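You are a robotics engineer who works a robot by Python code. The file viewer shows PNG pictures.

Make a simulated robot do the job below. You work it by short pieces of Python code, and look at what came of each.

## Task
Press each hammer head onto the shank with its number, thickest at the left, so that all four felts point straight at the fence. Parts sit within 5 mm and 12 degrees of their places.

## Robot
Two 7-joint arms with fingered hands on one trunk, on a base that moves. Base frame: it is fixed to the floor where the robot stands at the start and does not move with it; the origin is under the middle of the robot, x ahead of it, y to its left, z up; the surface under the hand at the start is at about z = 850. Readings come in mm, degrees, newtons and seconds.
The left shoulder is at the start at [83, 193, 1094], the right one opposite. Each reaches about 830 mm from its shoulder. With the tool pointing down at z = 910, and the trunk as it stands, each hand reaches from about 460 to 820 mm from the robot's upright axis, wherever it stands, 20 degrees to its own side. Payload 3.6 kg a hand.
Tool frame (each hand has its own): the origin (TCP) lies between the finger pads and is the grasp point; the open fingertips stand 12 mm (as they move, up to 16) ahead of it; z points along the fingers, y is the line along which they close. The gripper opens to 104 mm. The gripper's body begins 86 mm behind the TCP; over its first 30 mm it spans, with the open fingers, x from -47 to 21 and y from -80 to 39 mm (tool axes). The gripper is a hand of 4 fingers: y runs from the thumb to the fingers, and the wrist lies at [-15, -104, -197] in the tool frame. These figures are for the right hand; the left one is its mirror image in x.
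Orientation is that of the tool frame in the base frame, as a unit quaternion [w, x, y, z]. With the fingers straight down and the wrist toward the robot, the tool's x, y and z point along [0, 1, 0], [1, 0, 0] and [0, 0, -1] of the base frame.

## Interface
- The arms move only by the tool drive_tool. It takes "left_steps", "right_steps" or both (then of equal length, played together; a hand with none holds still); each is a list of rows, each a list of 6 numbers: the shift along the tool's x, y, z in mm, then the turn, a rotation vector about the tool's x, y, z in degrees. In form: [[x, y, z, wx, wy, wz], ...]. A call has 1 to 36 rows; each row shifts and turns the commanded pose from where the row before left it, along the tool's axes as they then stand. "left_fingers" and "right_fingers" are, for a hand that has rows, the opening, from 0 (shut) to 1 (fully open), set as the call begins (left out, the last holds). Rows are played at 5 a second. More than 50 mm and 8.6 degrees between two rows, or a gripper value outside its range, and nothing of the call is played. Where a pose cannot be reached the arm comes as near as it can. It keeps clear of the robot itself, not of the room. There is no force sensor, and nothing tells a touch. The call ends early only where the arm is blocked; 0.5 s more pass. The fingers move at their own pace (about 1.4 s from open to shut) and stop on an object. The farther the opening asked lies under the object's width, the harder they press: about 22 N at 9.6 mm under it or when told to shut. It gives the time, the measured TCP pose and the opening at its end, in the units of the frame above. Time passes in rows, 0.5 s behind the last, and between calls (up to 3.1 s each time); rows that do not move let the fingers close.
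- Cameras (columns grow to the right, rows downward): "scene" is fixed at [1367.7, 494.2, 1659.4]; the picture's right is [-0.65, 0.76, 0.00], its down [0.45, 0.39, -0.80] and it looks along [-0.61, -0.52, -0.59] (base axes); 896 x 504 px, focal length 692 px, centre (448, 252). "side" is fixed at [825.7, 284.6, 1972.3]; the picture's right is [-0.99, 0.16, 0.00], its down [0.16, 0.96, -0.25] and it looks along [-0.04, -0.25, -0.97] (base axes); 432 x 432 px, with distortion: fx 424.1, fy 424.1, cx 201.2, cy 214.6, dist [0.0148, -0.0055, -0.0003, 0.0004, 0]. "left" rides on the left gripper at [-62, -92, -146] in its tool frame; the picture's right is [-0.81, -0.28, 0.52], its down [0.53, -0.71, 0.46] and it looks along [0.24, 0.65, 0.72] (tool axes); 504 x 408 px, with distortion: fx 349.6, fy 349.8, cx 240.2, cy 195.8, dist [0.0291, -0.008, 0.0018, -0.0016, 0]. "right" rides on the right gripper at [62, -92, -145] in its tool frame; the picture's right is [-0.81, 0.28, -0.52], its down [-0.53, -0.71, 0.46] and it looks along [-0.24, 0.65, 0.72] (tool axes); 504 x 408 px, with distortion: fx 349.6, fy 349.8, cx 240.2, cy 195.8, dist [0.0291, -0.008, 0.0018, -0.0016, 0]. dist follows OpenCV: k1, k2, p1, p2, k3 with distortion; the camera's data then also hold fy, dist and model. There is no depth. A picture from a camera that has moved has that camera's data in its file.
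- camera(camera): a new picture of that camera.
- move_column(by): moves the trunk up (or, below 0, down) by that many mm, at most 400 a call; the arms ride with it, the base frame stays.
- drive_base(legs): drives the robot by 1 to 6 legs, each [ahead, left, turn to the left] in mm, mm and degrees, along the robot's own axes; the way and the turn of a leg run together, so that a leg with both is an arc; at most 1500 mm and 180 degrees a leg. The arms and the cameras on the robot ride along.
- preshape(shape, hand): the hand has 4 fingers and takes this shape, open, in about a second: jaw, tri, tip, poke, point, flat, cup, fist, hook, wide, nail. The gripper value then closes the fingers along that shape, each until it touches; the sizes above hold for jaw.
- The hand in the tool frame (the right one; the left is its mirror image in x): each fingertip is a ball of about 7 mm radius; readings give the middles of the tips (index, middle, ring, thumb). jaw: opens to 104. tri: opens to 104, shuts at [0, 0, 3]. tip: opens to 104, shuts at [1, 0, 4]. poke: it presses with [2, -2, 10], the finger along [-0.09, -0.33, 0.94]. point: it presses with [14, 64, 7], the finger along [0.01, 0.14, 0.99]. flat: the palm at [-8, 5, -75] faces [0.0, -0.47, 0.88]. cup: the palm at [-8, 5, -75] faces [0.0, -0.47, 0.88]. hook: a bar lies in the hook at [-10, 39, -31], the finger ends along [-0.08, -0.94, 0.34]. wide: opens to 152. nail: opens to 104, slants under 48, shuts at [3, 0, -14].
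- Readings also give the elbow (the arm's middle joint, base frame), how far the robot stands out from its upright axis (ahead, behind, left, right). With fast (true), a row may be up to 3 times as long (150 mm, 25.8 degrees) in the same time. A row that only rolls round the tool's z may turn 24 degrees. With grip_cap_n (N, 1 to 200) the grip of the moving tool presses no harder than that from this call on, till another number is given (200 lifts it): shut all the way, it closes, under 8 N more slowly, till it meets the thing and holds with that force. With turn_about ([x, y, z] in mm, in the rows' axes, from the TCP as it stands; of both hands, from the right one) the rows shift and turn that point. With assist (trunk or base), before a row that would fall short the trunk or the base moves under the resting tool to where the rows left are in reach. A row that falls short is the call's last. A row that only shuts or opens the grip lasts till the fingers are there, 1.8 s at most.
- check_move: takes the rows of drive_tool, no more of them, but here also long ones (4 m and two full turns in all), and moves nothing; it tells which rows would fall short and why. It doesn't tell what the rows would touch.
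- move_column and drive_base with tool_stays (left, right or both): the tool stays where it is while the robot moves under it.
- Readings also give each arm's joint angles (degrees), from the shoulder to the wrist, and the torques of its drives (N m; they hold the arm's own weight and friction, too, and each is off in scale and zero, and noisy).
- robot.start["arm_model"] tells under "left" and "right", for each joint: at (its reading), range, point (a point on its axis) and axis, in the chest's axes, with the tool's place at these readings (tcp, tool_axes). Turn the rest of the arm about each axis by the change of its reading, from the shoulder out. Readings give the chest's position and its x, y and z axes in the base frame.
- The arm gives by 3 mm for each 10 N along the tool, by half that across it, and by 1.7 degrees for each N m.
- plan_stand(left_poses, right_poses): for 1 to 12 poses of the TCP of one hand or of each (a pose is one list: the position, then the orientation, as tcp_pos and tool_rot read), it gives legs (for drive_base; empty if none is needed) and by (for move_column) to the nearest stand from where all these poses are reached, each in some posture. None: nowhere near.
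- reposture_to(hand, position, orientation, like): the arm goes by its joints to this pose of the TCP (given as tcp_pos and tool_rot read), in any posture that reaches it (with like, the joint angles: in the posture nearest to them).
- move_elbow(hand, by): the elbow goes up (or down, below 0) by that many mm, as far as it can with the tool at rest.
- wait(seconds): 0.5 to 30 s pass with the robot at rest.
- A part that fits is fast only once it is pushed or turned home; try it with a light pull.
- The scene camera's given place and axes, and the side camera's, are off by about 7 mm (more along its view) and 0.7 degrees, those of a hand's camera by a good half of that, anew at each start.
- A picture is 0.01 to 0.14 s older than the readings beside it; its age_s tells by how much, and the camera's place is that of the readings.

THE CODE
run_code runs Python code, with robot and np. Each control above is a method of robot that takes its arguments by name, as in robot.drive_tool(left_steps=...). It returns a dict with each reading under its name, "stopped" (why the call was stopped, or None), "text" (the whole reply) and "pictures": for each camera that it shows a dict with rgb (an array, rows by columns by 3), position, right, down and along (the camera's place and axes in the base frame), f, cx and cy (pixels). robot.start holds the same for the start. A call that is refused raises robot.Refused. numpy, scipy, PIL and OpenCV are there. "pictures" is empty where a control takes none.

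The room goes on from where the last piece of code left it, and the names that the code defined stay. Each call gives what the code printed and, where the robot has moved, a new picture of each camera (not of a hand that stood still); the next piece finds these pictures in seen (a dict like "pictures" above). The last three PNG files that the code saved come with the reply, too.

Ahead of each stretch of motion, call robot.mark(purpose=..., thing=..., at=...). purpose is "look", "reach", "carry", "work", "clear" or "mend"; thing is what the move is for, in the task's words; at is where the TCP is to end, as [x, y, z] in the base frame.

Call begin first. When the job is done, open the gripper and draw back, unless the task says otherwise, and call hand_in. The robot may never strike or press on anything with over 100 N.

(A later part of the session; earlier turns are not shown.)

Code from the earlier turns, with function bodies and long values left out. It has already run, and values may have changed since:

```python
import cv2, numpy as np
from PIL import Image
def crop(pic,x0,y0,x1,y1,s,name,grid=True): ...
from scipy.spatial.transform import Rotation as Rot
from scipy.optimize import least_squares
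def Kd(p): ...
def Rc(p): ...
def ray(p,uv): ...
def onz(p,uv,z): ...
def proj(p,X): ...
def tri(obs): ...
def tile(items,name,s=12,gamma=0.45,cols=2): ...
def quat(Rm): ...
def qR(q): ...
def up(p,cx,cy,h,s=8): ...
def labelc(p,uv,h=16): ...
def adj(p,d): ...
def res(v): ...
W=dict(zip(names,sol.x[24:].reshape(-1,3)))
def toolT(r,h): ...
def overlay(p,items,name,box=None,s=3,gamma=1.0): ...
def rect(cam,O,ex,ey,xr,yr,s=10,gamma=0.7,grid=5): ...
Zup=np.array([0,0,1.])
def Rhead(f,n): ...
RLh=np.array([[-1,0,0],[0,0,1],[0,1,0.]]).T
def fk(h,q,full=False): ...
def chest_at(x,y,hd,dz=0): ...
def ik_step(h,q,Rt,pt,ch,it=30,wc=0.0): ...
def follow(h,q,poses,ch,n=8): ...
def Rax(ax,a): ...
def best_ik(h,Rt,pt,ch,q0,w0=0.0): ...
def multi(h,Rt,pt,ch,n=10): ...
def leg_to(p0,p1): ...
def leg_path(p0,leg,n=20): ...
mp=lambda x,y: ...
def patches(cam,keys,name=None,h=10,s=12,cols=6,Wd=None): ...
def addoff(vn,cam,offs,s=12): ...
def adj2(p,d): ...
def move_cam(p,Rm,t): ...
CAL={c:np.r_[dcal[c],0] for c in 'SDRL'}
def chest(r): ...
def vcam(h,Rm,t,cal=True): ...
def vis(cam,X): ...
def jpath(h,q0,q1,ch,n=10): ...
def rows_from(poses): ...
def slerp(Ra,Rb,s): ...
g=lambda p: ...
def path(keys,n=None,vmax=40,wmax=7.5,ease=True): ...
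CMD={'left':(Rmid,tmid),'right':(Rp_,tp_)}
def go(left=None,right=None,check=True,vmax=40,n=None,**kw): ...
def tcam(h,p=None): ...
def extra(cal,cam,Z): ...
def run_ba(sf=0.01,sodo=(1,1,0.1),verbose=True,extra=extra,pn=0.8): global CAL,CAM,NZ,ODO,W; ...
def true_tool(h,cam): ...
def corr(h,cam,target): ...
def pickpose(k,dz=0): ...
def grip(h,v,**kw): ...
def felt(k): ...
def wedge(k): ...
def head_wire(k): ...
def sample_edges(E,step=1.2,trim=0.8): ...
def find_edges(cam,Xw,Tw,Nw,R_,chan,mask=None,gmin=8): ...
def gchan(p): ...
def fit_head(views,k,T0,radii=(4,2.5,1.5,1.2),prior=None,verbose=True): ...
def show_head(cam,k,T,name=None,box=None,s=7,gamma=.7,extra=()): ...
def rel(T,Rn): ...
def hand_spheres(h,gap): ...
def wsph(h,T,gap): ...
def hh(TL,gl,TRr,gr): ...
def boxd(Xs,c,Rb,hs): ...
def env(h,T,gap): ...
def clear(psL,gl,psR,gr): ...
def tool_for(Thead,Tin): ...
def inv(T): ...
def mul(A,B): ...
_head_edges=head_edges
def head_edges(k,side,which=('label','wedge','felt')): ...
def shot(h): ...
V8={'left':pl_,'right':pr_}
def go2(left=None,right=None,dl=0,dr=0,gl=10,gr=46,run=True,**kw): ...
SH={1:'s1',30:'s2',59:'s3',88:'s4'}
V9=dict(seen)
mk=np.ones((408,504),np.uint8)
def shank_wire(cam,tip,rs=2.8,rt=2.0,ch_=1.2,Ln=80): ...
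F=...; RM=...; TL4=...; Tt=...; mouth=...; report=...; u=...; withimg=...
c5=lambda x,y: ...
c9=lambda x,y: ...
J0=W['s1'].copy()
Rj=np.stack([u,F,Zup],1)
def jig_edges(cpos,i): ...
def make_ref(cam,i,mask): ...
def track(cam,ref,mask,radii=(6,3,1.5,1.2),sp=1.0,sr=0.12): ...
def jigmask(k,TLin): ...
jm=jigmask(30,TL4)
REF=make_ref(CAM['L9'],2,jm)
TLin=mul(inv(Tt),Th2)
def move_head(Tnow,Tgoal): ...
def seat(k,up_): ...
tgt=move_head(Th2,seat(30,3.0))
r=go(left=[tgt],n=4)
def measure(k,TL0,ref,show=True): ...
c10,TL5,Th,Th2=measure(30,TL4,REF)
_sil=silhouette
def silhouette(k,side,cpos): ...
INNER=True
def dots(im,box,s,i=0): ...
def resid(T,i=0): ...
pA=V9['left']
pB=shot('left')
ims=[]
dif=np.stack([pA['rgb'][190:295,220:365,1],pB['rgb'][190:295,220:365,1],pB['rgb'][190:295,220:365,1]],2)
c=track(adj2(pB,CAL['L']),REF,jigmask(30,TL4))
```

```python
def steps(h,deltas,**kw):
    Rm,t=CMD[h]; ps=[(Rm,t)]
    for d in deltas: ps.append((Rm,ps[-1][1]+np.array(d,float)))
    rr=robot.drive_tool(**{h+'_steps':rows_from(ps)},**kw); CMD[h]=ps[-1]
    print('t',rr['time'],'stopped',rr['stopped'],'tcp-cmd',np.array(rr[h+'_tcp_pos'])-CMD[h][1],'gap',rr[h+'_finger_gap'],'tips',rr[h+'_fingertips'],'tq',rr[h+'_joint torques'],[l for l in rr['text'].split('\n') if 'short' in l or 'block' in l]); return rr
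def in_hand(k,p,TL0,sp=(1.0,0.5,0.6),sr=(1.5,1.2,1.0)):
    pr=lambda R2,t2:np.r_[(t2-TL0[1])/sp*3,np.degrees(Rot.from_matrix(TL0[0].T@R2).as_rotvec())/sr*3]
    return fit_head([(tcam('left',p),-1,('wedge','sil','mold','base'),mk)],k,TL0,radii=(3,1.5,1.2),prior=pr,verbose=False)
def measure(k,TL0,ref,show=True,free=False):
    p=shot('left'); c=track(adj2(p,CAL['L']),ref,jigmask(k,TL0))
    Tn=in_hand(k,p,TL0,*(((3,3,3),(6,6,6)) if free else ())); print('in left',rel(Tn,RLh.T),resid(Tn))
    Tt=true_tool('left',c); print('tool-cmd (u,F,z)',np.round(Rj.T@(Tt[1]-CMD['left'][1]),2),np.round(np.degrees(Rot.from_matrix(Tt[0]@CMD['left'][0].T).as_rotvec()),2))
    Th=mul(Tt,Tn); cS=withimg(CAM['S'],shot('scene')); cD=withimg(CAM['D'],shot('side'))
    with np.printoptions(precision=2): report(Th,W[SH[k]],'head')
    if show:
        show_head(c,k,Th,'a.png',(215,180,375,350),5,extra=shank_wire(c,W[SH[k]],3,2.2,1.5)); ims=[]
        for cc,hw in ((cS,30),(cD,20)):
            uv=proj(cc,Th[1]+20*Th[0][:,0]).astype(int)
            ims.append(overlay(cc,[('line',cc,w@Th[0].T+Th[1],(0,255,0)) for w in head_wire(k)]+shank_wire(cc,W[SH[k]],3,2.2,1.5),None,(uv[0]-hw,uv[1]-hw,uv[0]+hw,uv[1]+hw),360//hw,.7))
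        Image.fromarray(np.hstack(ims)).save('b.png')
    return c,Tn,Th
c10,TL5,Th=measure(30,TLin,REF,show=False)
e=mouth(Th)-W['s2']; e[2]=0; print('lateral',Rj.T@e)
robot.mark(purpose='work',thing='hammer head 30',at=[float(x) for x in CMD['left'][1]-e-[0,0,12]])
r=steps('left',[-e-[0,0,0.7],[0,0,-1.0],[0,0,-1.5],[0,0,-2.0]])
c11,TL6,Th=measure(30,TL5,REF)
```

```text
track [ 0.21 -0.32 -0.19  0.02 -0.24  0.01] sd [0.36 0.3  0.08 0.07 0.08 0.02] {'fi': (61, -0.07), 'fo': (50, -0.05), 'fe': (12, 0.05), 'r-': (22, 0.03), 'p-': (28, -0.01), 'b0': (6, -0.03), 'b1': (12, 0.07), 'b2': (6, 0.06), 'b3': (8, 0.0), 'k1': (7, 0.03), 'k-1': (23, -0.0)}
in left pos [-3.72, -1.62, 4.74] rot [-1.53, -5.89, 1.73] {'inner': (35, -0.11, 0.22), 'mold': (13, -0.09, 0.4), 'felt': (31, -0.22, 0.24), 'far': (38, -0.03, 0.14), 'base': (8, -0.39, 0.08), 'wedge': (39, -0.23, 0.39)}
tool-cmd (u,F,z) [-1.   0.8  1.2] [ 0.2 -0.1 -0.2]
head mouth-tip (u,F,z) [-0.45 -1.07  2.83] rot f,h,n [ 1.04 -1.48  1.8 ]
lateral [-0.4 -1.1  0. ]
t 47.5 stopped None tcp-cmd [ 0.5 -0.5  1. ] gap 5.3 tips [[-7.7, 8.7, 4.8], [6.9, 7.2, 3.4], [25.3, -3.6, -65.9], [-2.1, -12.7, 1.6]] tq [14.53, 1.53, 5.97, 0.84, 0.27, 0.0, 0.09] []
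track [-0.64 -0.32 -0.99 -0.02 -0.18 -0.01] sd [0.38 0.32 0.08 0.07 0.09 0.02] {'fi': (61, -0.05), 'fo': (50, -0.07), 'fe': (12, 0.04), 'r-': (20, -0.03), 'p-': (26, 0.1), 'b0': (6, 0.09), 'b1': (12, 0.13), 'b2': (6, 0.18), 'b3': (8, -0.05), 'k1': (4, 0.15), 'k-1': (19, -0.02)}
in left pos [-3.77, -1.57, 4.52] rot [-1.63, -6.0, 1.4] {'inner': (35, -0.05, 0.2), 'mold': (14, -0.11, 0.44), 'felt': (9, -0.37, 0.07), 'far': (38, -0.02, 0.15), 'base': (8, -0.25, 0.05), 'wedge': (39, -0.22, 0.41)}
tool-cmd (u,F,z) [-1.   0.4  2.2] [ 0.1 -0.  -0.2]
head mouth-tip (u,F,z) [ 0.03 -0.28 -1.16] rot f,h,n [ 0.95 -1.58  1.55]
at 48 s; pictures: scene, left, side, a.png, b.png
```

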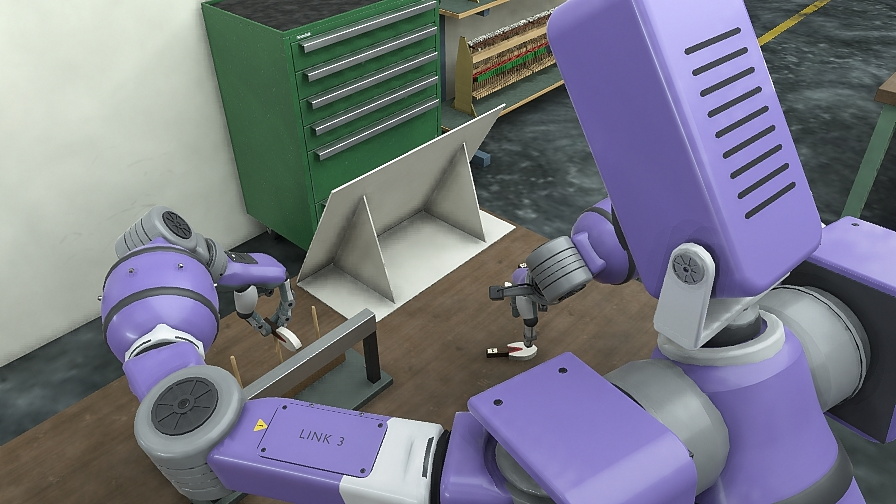

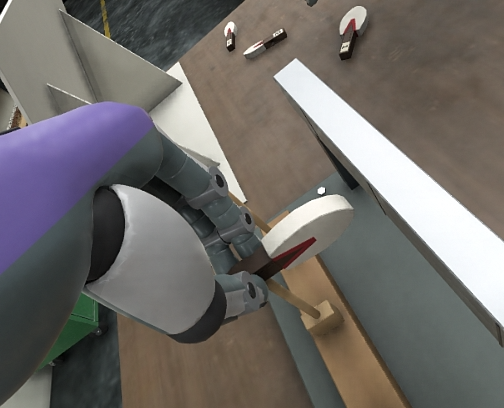

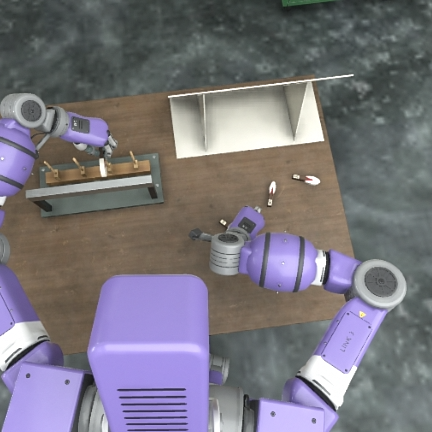

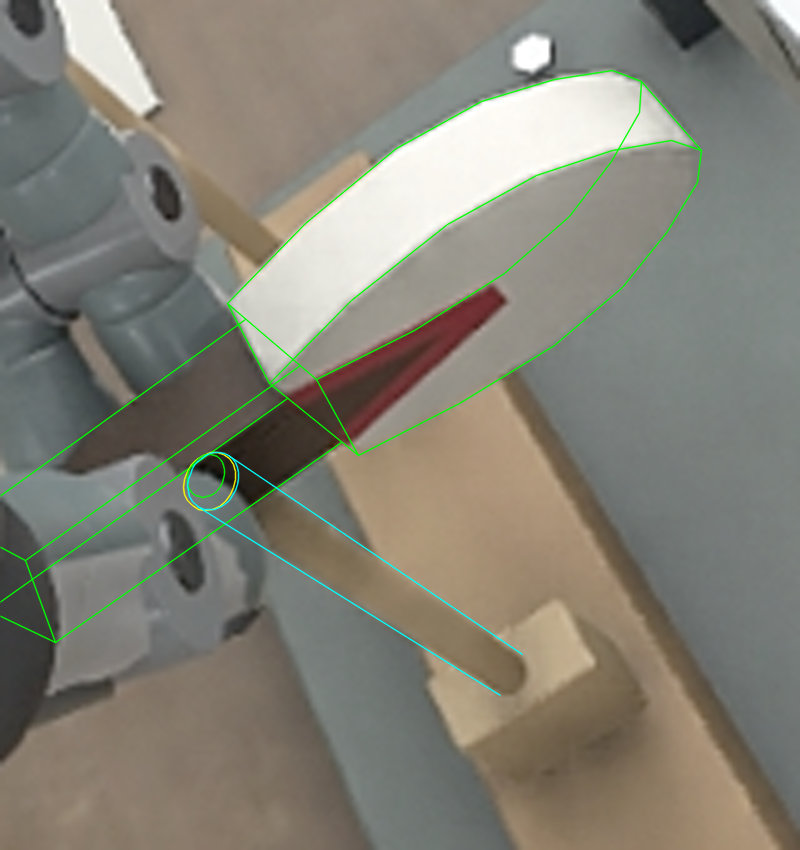

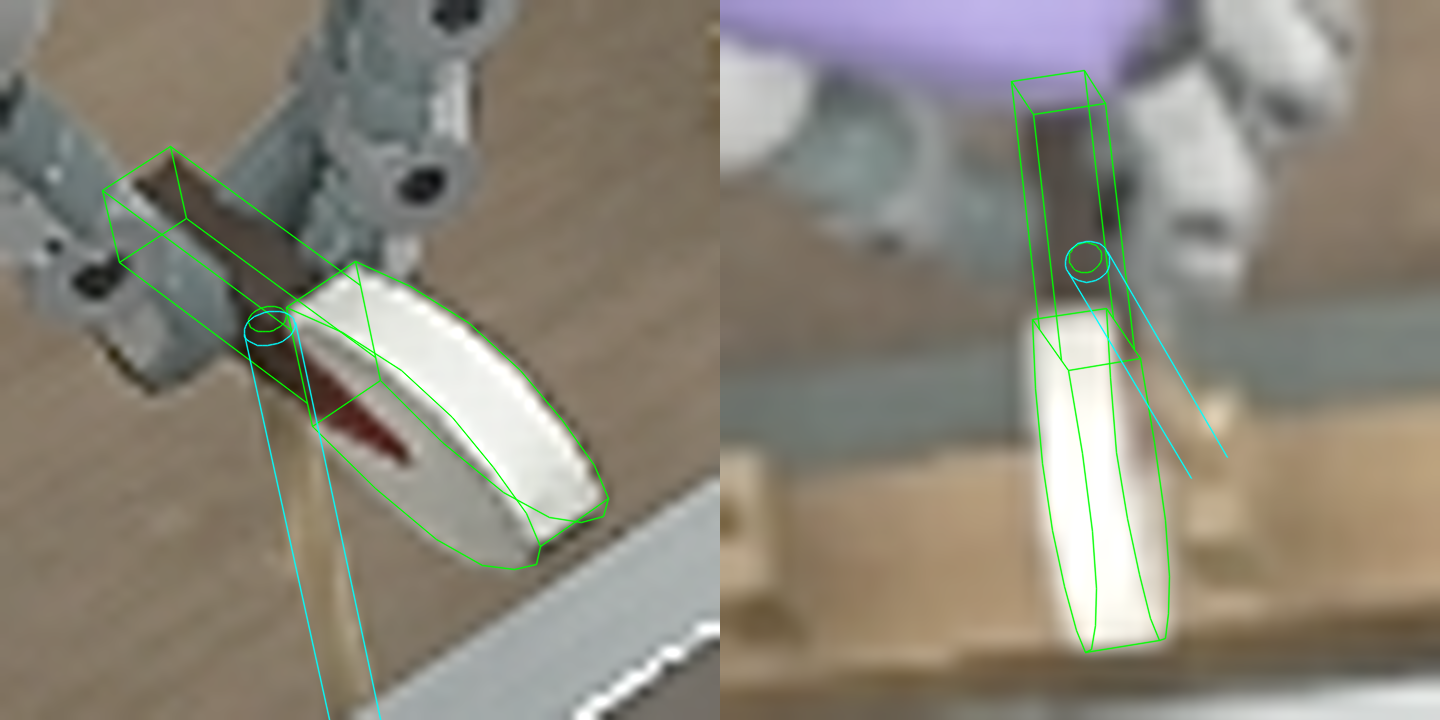

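```python
r=steps('left',[[0,0,-1.5],[0,0,-1.7],[0,0,-1.8]])
c12,TL7,Th=measure(30,TL6,REF)
```

```text
t 48.6 stopped None tcp-cmd [-0.1  0.   3.5] gap 5.9 tips [[-7.7, 8.7, 4.8], [10.1, 8.4, 3.3], [25.3, -3.6, -65.9], [-2.1, -10.6, 2.5]] tq [12.46, 1.3, 4.19, 0.91, -0.04, 0.09, 0.01] []
track [ 0.15 -0.9  -0.37  0.08 -0.18 -0.  ] sd [0.4  0.34 0.08 0.07 0.09 0.02] {'fi': (61, -0.06), 'fo': (50, -0.05), 'fe': (12, 0.05), 'r-': (20, -0.01), 'p-': (26, 0.08), 'b0': (6, 0.0), 'b1': (12, -0.04), 'b2': (6, 0.1), 'b3': (8, -0.11), 'k1': (3, 0.13), 'k-1': (18, 0.01)}
in left pos [-2.75, -0.87, 4.46] rot [-2.55, -8.05, 1.03] {'mold': (13, -0.15, 0.13), 'felt': (23, -0.11, 0.14), 'far': (1, 0.45, 0.0), 'base': (8, -0.19, 0.2), 'wedge': (19, -0.07, 0.32)}
tool-cmd (u,F,z) [-0.9  0.4  4.9] [ 0.1 -0.1 -0.1]
head mouth-tip (u,F,z) [-0.55 -1.24 -3.4 ] rot f,h,n [ 0.01 -3.63  1.2 ]
at 49 s; pictures: scene, side, a.png, b.png
```

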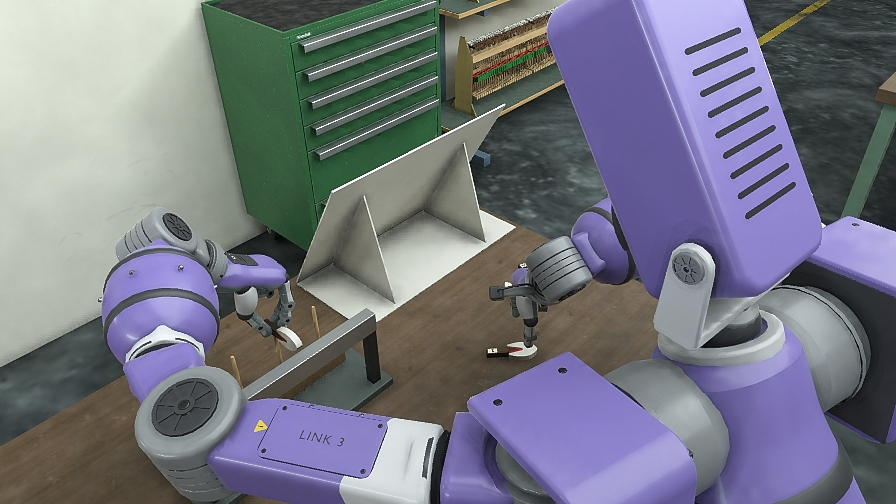

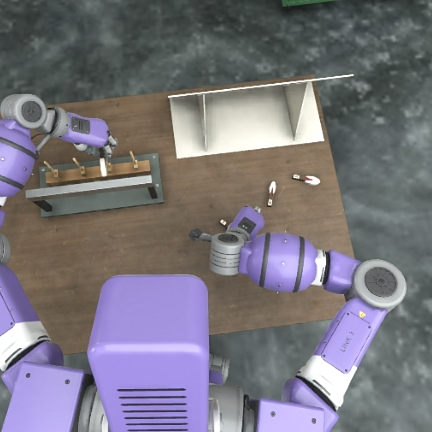

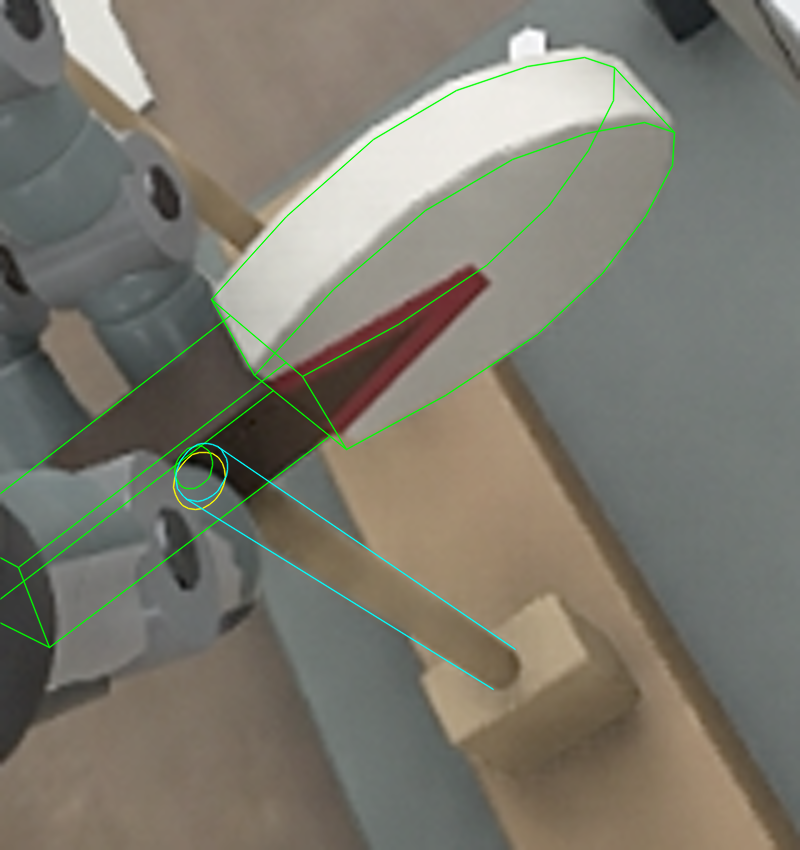

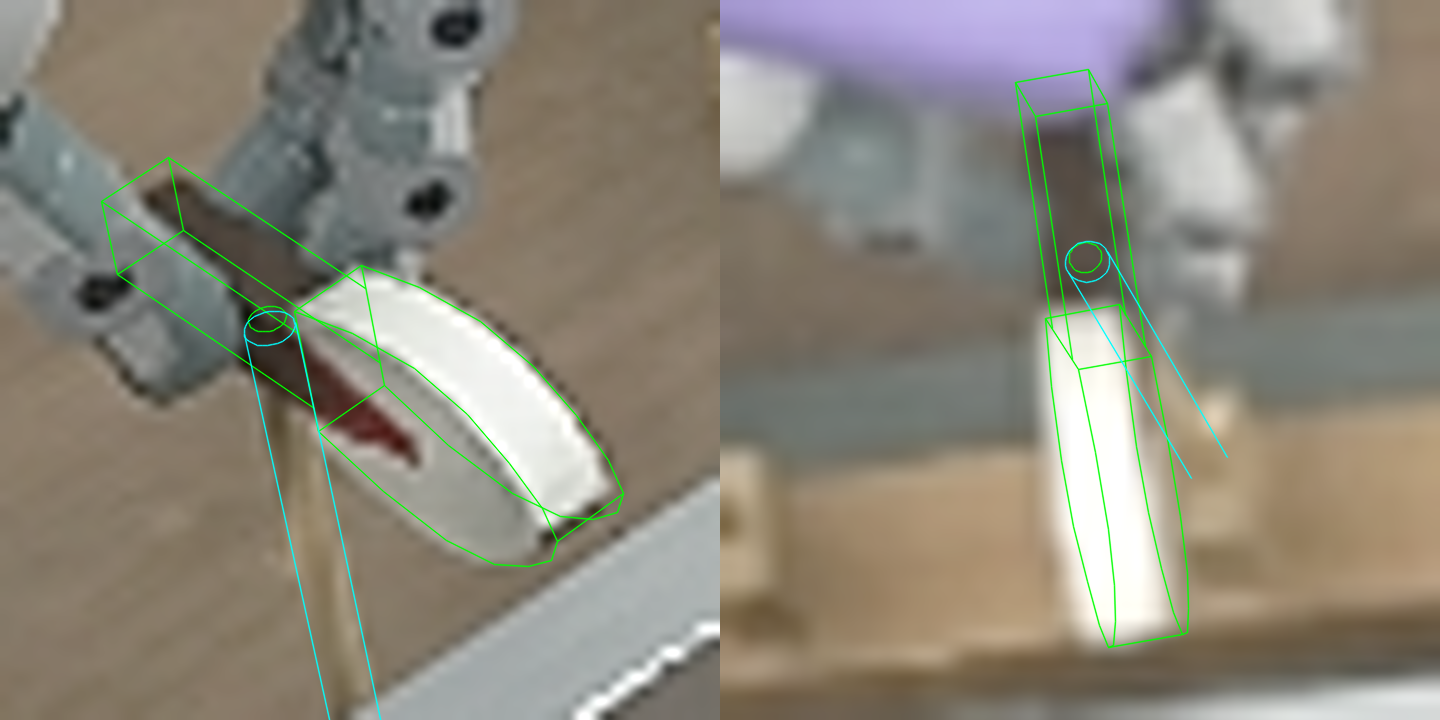

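```python
p12=shot('left'); cL=tcam('left',p12); s12=shot('scene'); d12=shot('side')
T0=(TL6[0],TL6[1]+[0.3,0.3,-2.0])
T=fit_head([(cL,-1,('wedge','sil','mold','base'),mk)],30,T0,radii=(6,4,2.5,1.5,1.2)); print(rel(T,RLh.T),resid(T))
box=(215,180,375,320); Image.fromarray(dots(show_head(cL,30,T,None,box,6),box,6)).save('a.png')
Th=mul(true_tool('left',c12),T)
with np.printoptions(precision=2): report(Th,W['s2'],'head')
def far_views(k,Th,name='b.png',sp=None,dp=None):
    ims=[]
    for cc,hw in ((withimg(CAM['S'],sp or shot('scene')),30),(withimg(CAM['D'],dp or shot('side')),20)):
        uv=proj(cc,Th[1]+20*Th[0][:,0]).astype(int)
        ims.append(overlay(cc,[('line',cc,w@Th[0].T+Th[1],(0,255,0)) for w in head_wire(k)]+shank_wire(cc,W[SH[k]],3,2.2,1.5),None,(uv[0]-hw,uv[1]-hw,uv[0]+hw,uv[1]+hw),360//hw,.7))
    Image.fromarray(np.hstack(ims)).save(name)
far_views(30,Th)
```

```text
fit n [163] med px 0.16 bias [0.15] sd [0.06 0.36 0.27 0.14 0.3  0.42]
pos [-3.31, -0.64, 4.68] rot [-4.75, -6.83, -2.24] {'inner': (35, -0.07, 0.19), 'mold': (18, -0.15, 0.37), 'felt': (28, -0.26, 0.28), 'far': (35, 0.02, 0.13), 'base': (8, -0.34, 0.07), 'wedge': (39, -0.35, 0.41)}
head mouth-tip (u,F,z) [-0.51 -0.33 -3.61] rot f,h,n [-2.31 -2.35 -1.95]
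at 49 s; pictures: a.png, b.png
```

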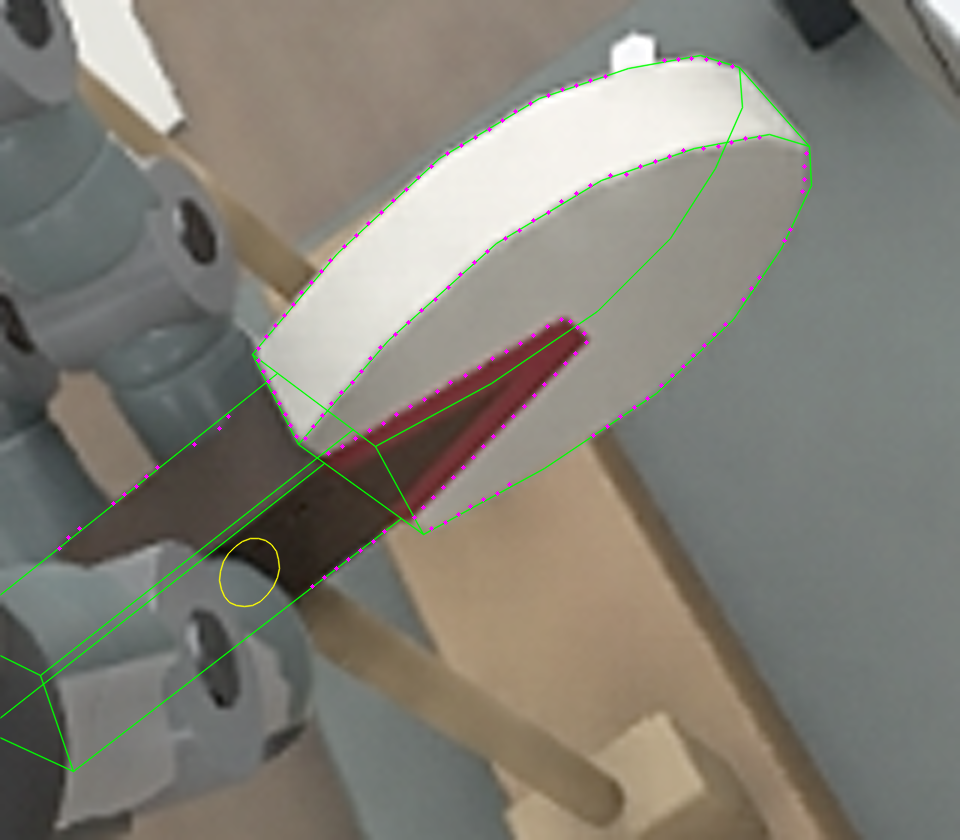

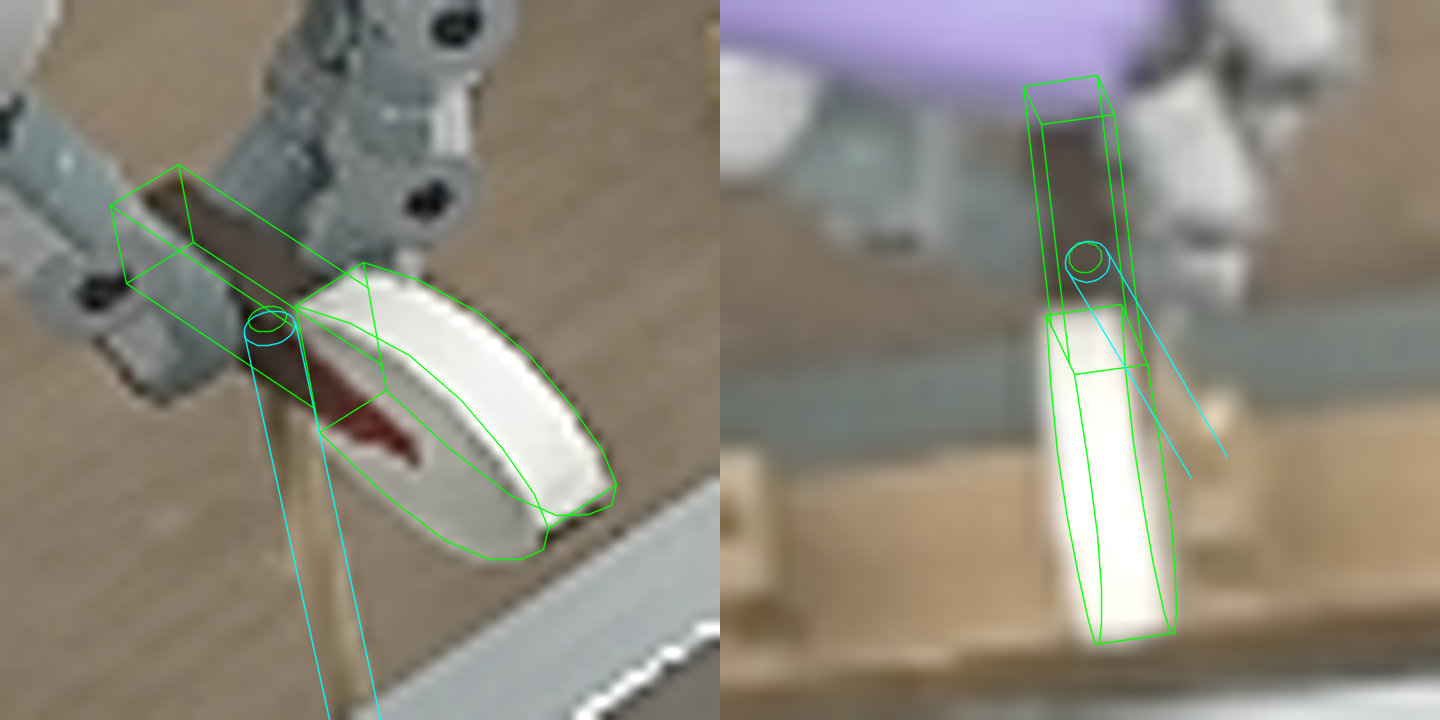

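```python
def joint_fit(k,c,sp,Th,dp=None,show=None):
    cS=withimg(CAM['S'],sp); views=[(c,-1,('wedge','sil','mold','base'),mk),(cS,-1,('sil','base'),None)]
    T=fit_head(views,k,Th,radii=(1.5,1.2,1.0),verbose=False)
    print(resid(T,0),resid(T,1))
    if show:
        uv=proj(cS,T[1]+20*T[0][:,0]).astype(int); box=(uv[0]-30,uv[1]-30,uv[0]+30,uv[1]+30)
        return T,dots(overlay(cS,[('line',cS,w@T[0].T+T[1],(0,255,0)) for w in head_wire(k)],None,box,12,.7),box,12,1)
    return T
with np.printoptions(precision=2):
    Ta,ia=joint_fit(30,CAM['L9'],V9['scene'],mul(true_tool('left',CAM['L9']),TLin),show=True); report(Ta,W['s2'],'hover'); print(rel(mul(inv(true_tool('left',CAM['L9'])),Ta),RLh.T))
    Tb,ib=joint_fit(30,c12,s12,Th,show=True); report(Tb,W['s2'],'now'); print(rel(mul(inv(true_tool('left',c12)),Tb),RLh.T))
Image.fromarray(np.hstack([ia,ib])).save('a.png')
```

```text
{'inner': (35, -0.2, 0.27), 'mold': (16, -0.13, 0.48), 'felt': (38, -0.29, 0.19), 'far': (38, 0.01, 0.2), 'base': (8, -0.86, 0.08), 'wedge': (39, -0.3, 0.31)} {'base': (8, -0.21, 0.13), 'inner': (34, 0.34, 0.12), 'felt': (35, 0.34, 0.1), 'far': (41, -0.18, 0.15)}
hover mouth-tip (u,F,z) [-0.73  2.74 22.64] rot f,h,n [-0.26  0.35 -2.84]
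pos [-3.53, -1.01, 5.84] rot [-2.18, -2.96, -2.12]
{'inner': (35, -0.24, 0.21), 'mold': (15, -0.16, 0.33), 'felt': (22, -0.61, 0.33), 'far': (34, -0.07, 0.27), 'base': (8, -0.41, 0.11), 'wedge': (39, -0.26, 0.42)} {'base': (8, -0.36, 0.14), 'inner': (34, 0.48, 0.2), 'felt': (35, 0.49, 0.11), 'far': (41, -0.27, 0.25)}
now mouth-tip (u,F,z) [-0.61  0.36 -3.68] rot f,h,n [-1.99 -0.73 -4.04]
pos [-3.78, -0.55, 4.76] rot [-4.33, -5.27, -4.35]
at 49 s; pictures: a.png
```

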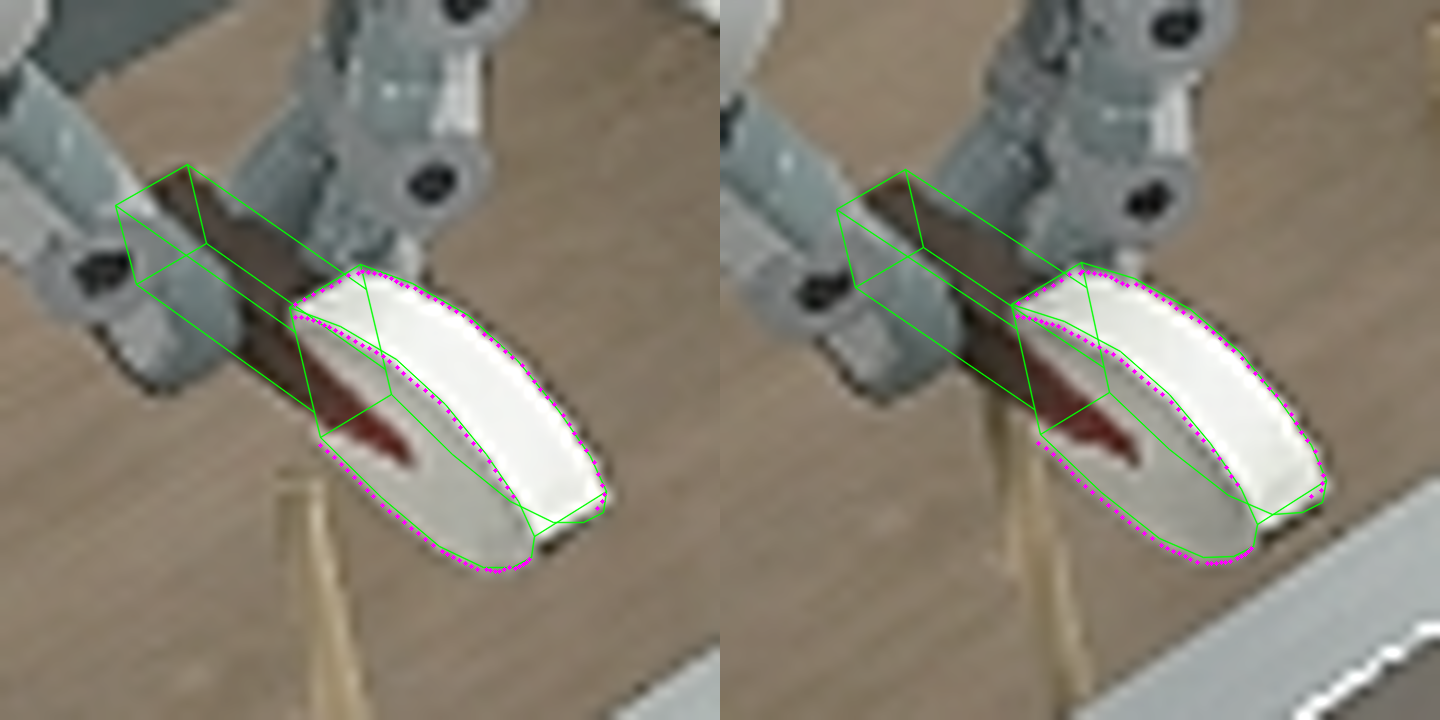

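```python
def measure(k,TL0,ref,show=True,radii=(6,4,2.5,1.5,1.2),dz=0):
    p=shot('left'); c=track(adj2(p,CAL['L']),ref,jigmask(k,TL0))
    T0=(TL0[0],TL0[1]+[0,0,dz]); pr=lambda R2,t2:np.r_[(t2-T0[1])/[1.5,0.5,2],np.degrees(Rot.from_matrix(T0[0].T@R2).as_rotvec())/2]
    Tn=fit_head([(tcam('left',p),-1,('wedge','sil','mold','base'),mk)],k,T0,radii=radii,prior=pr,verbose=False); print('in left',rel(Tn,RLh.T),resid(Tn))
    Tt=true_tool('left',c); print('tool-cmd (u,F,z)',np.round(Rj.T@(Tt[1]-CMD['left'][1]),2),np.round(np.degrees(Rot.from_matrix(Tt[0]@CMD['left'][0].T).as_rotvec()),2))
    Th=mul(Tt,Tn); sp=shot('scene'); dp=shot('side'); LOG.append(dict(k=k,c=c,Tn=Tn,Th=Th,sp=sp,dp=dp,cmd=CMD['left']))
    with np.printoptions(precision=2): report(Th,W[SH[k]],'head')
    if show:
        show_head(c,k,Th,'a.png',(215,170,385,350),5,extra=shank_wire(c,W[SH[k]],3,2.2,1.5)); far_views(k,Th,'b.png',sp,dp)
    return c,Tn,Th
LOG=[dict(k=30,c=c12,Tn=T,Th=Th,sp=s12,dp=d12,cmd=CMD['left'])]; TL7=T
r=steps('left',[[0,0,-2.2],[0,0,-2.4],[0,0,-2.4]])
c13,TL8,Th=measure(30,TL7,REF)
```

```text
t 49.5 stopped None tcp-cmd [-0.3 -0.1  6. ] gap 5.8 tips [[-7.7, 8.7, 4.8], [9.2, 8.1, 2.9], [25.3, -3.6, -65.9], [-1.1, -11.2, 2.0]] tq [10.51, 1.08, 3.21, 1.02, -0.3, 0.01, 0.0] []
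track [-0.96 -0.62  1.25  0.12 -0.22  0.01] sd [0.43 0.37 0.08 0.08 0.1  0.02] {'fi': (62, -0.08), 'fo': (50, -0.09), 'fe': (12, 0.05), 'r-': (19, -0.01), 'p-': (25, 0.11), 'b0': (6, -0.05), 'b1': (12, 0.06), 'b2': (6, 0.12), 'b3': (8, -0.03), 'k-1': (14, -0.04)}
in left pos [-3.25, -0.79, 4.37] rot [-4.01, -3.86, -3.08] {'inner': (35, -0.11, 0.23), 'mold': (19, -0.19, 0.25), 'felt': (25, -0.24, 0.21), 'far': (38, -0.01, 0.23), 'base': (8, -0.41, 0.04), 'wedge': (39, -0.3, 0.4)}
tool-cmd (u,F,z) [-1.   0.6  6.4] [ 0.1 -0.  -0.2]
head mouth-tip (u,F,z) [-0.51 -0.07 -8.8 ] rot f,h,n [-1.6   0.66 -2.73]
at 50 s; pictures: scene, left, side, a.png, b.png
```

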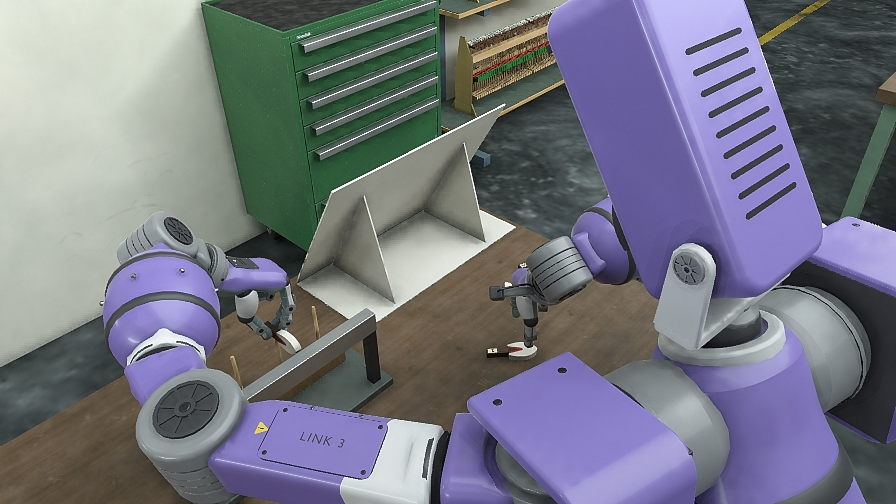

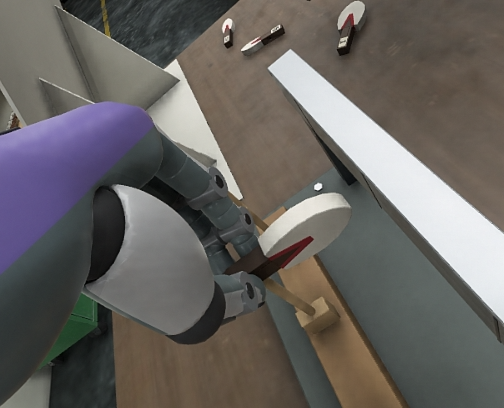

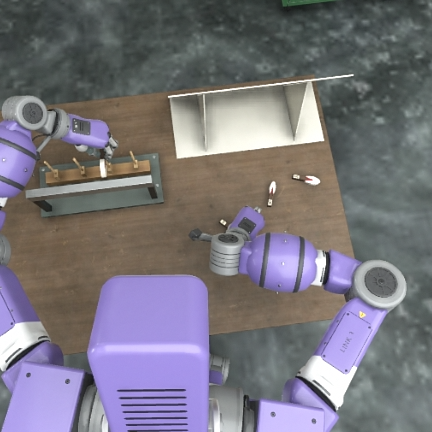

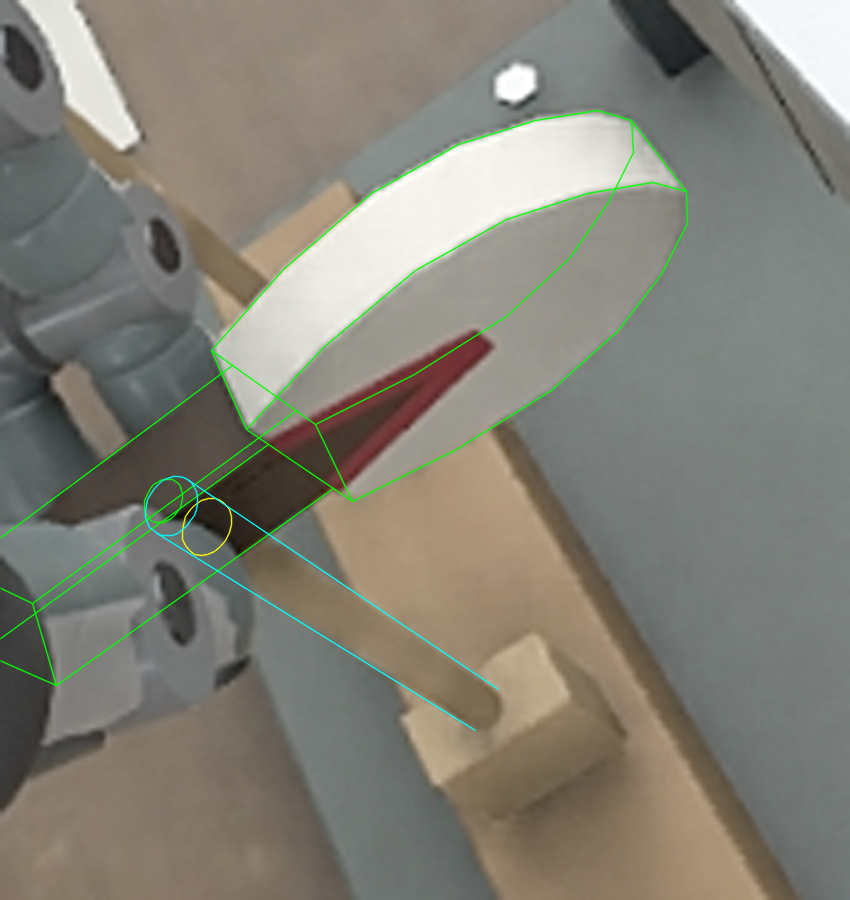

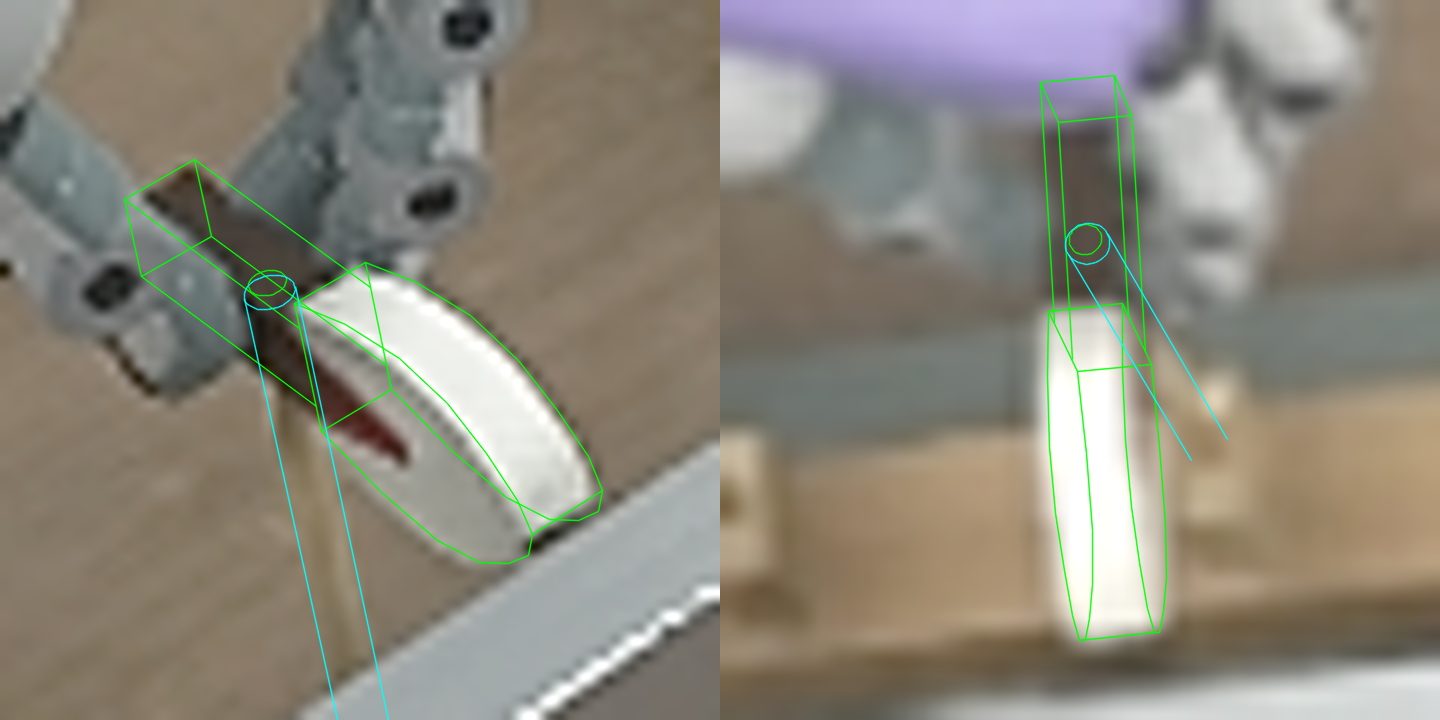

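```python
r=steps('left',[[0,0,-1.8],[0,0,-1.7]])
c14,TL9,Th=measure(30,TL8,REF)
```

```text
t 50.0 stopped None tcp-cmd [-0.4  0.   9. ] gap 5.9 tips [[-7.7, 8.7, 4.8], [9.2, 8.1, 2.9], [25.3, -3.6, -65.9], [-1.1, -11.2, 2.0]] tq [8.36, 0.92, 2.47, 0.96, -0.56, -0.1, -0.07] []
track [-0.46 -1.   -0.51  0.05 -0.27 -0.02] sd [0.39 0.32 0.08 0.07 0.09 0.02] {'fi': (62, -0.06), 'fo': (50, -0.07), 'fe': (12, 0.04), 'r-': (19, -0.05), 'p-': (25, 0.05), 'b0': (6, -0.0), 'b1': (12, 0.04), 'b2': (6, 0.18), 'b3': (8, -0.07), 'k-1': (13, -0.03)}
in left pos [-3.17, -0.93, 3.91] rot [-3.91, -3.78, -3.33] {'inner': (35, -0.1, 0.16), 'mold': (16, -0.19, 0.18), 'felt': (23, -0.24, 0.31), 'far': (38, -0.01, 0.19), 'base': (8, -0.42, 0.05), 'wedge': (39, -0.33, 0.4)}
tool-cmd (u,F,z) [-1.   0.7  9.5] [ 0.  -0.  -0.2]
head mouth-tip (u,F,z) [-0.42 -0.06 -8.76] rot f,h,n [-1.5   0.73 -2.94]
at 50 s; pictures: scene, side, a.png, b.png
```

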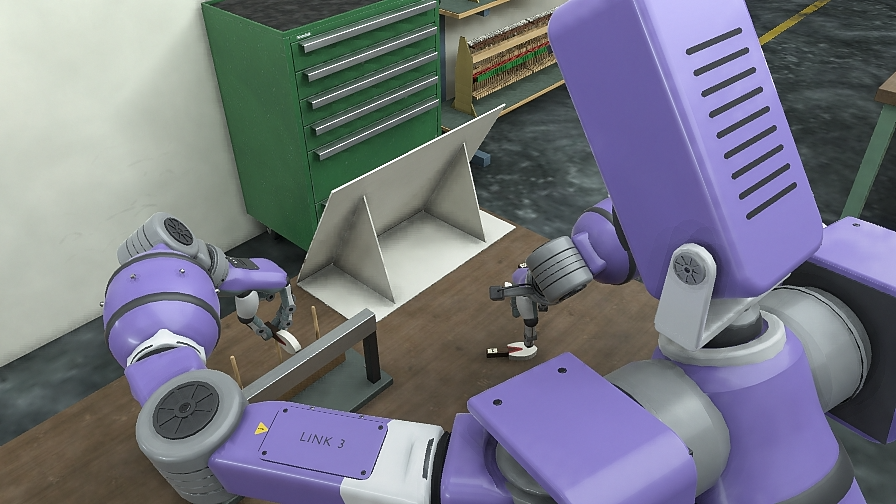

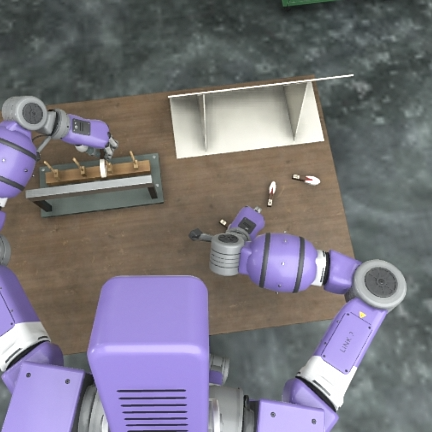

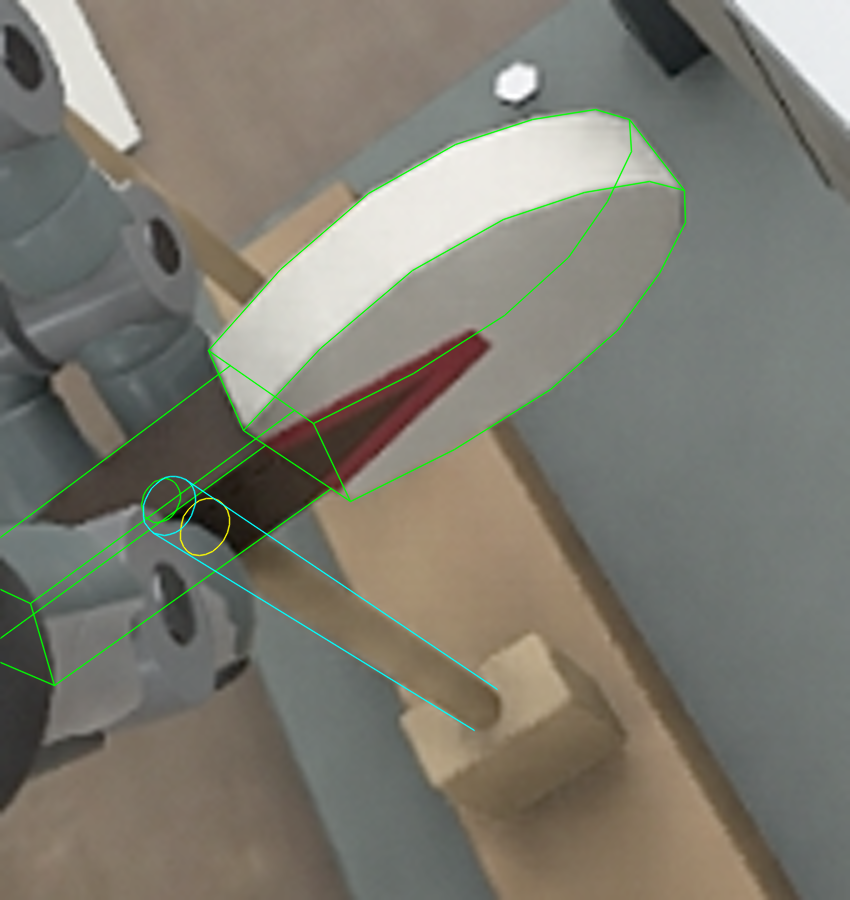

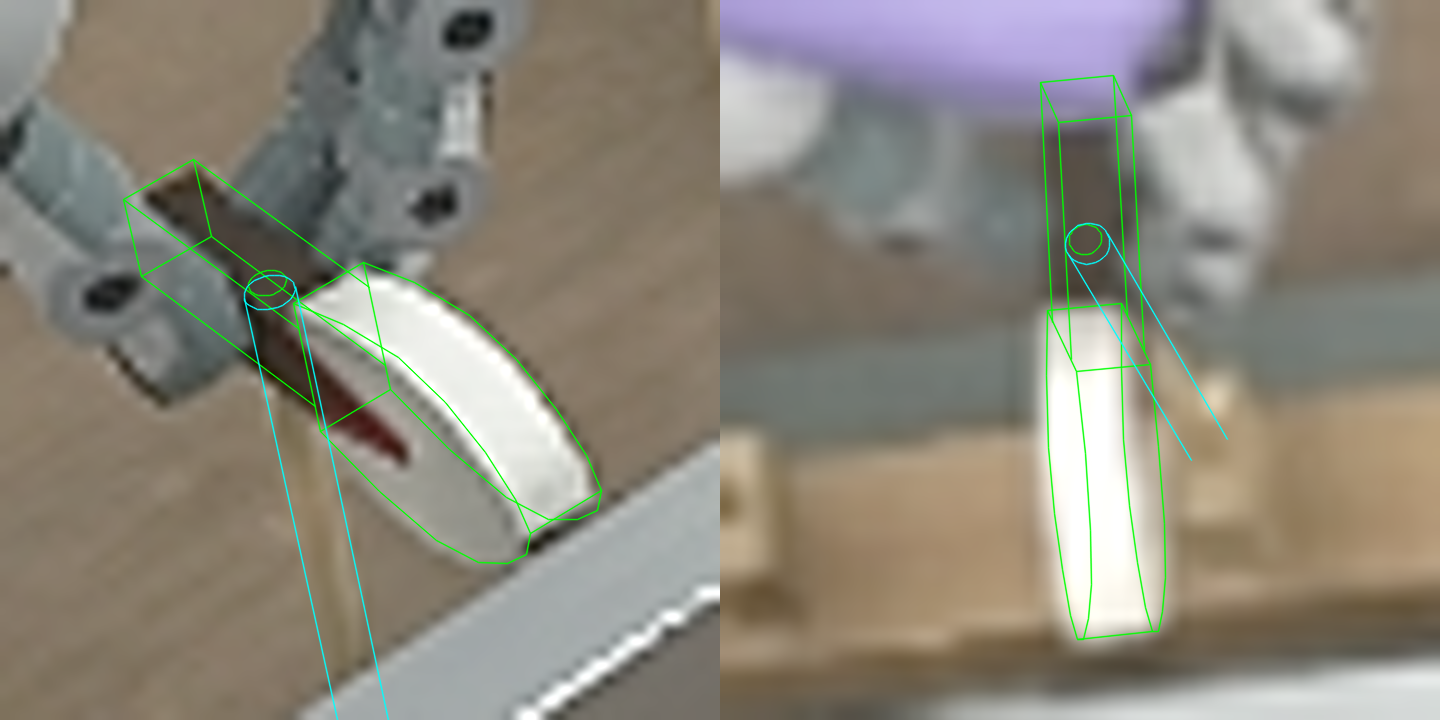

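```python
r=steps('left',[[0,0,4],[0,0,4.3],[0,0,3.0]])
c15,TL10,Th=measure(30,TL9,REF,dz=0.8)
```

```text
t 51.3 stopped None tcp-cmd [ 0.   1.4 -0.5] gap 5.5 tips [[-7.7, 8.7, 4.8], [8.4, 7.8, 3.7], [25.3, -3.6, -65.9], [-1.1, -11.2, 2.0]] tq [18.79, 2.46, 8.22, 0.79, 0.8, 0.23, 0.19] []
track [-0.55 -1.46  0.7   0.04 -0.31 -0.01] sd [0.4  0.34 0.08 0.08 0.1  0.02] {'fi': (62, -0.08), 'fo': (50, -0.05), 'fe': (12, 0.05), 'r-': (19, -0.02), 'p-': (25, 0.04), 'b0': (6, 0.0), 'b1': (12, 0.01), 'b2': (6, 0.14), 'b3': (8, -0.02), 'k-1': (14, -0.05)}
in left pos [-3.27, -1.04, 5.34] rot [-3.63, -4.16, -0.31] {'inner': (35, -0.1, 0.2), 'mold': (12, -0.19, 0.28), 'felt': (28, -0.24, 0.14), 'far': (38, 0.0, 0.14), 'base': (8, -0.38, 0.06), 'wedge': (39, -0.31, 0.39)}
tool-cmd (u,F,z) [-0.8  0.7 -0. ] [ 0.2 -0.2 -0.2]
head mouth-tip (u,F,z) [-0.18 -0.32 -8.41] rot f,h,n [-1.3   0.33 -0.13]
at 51 s; pictures: scene, side, a.png, b.png
```

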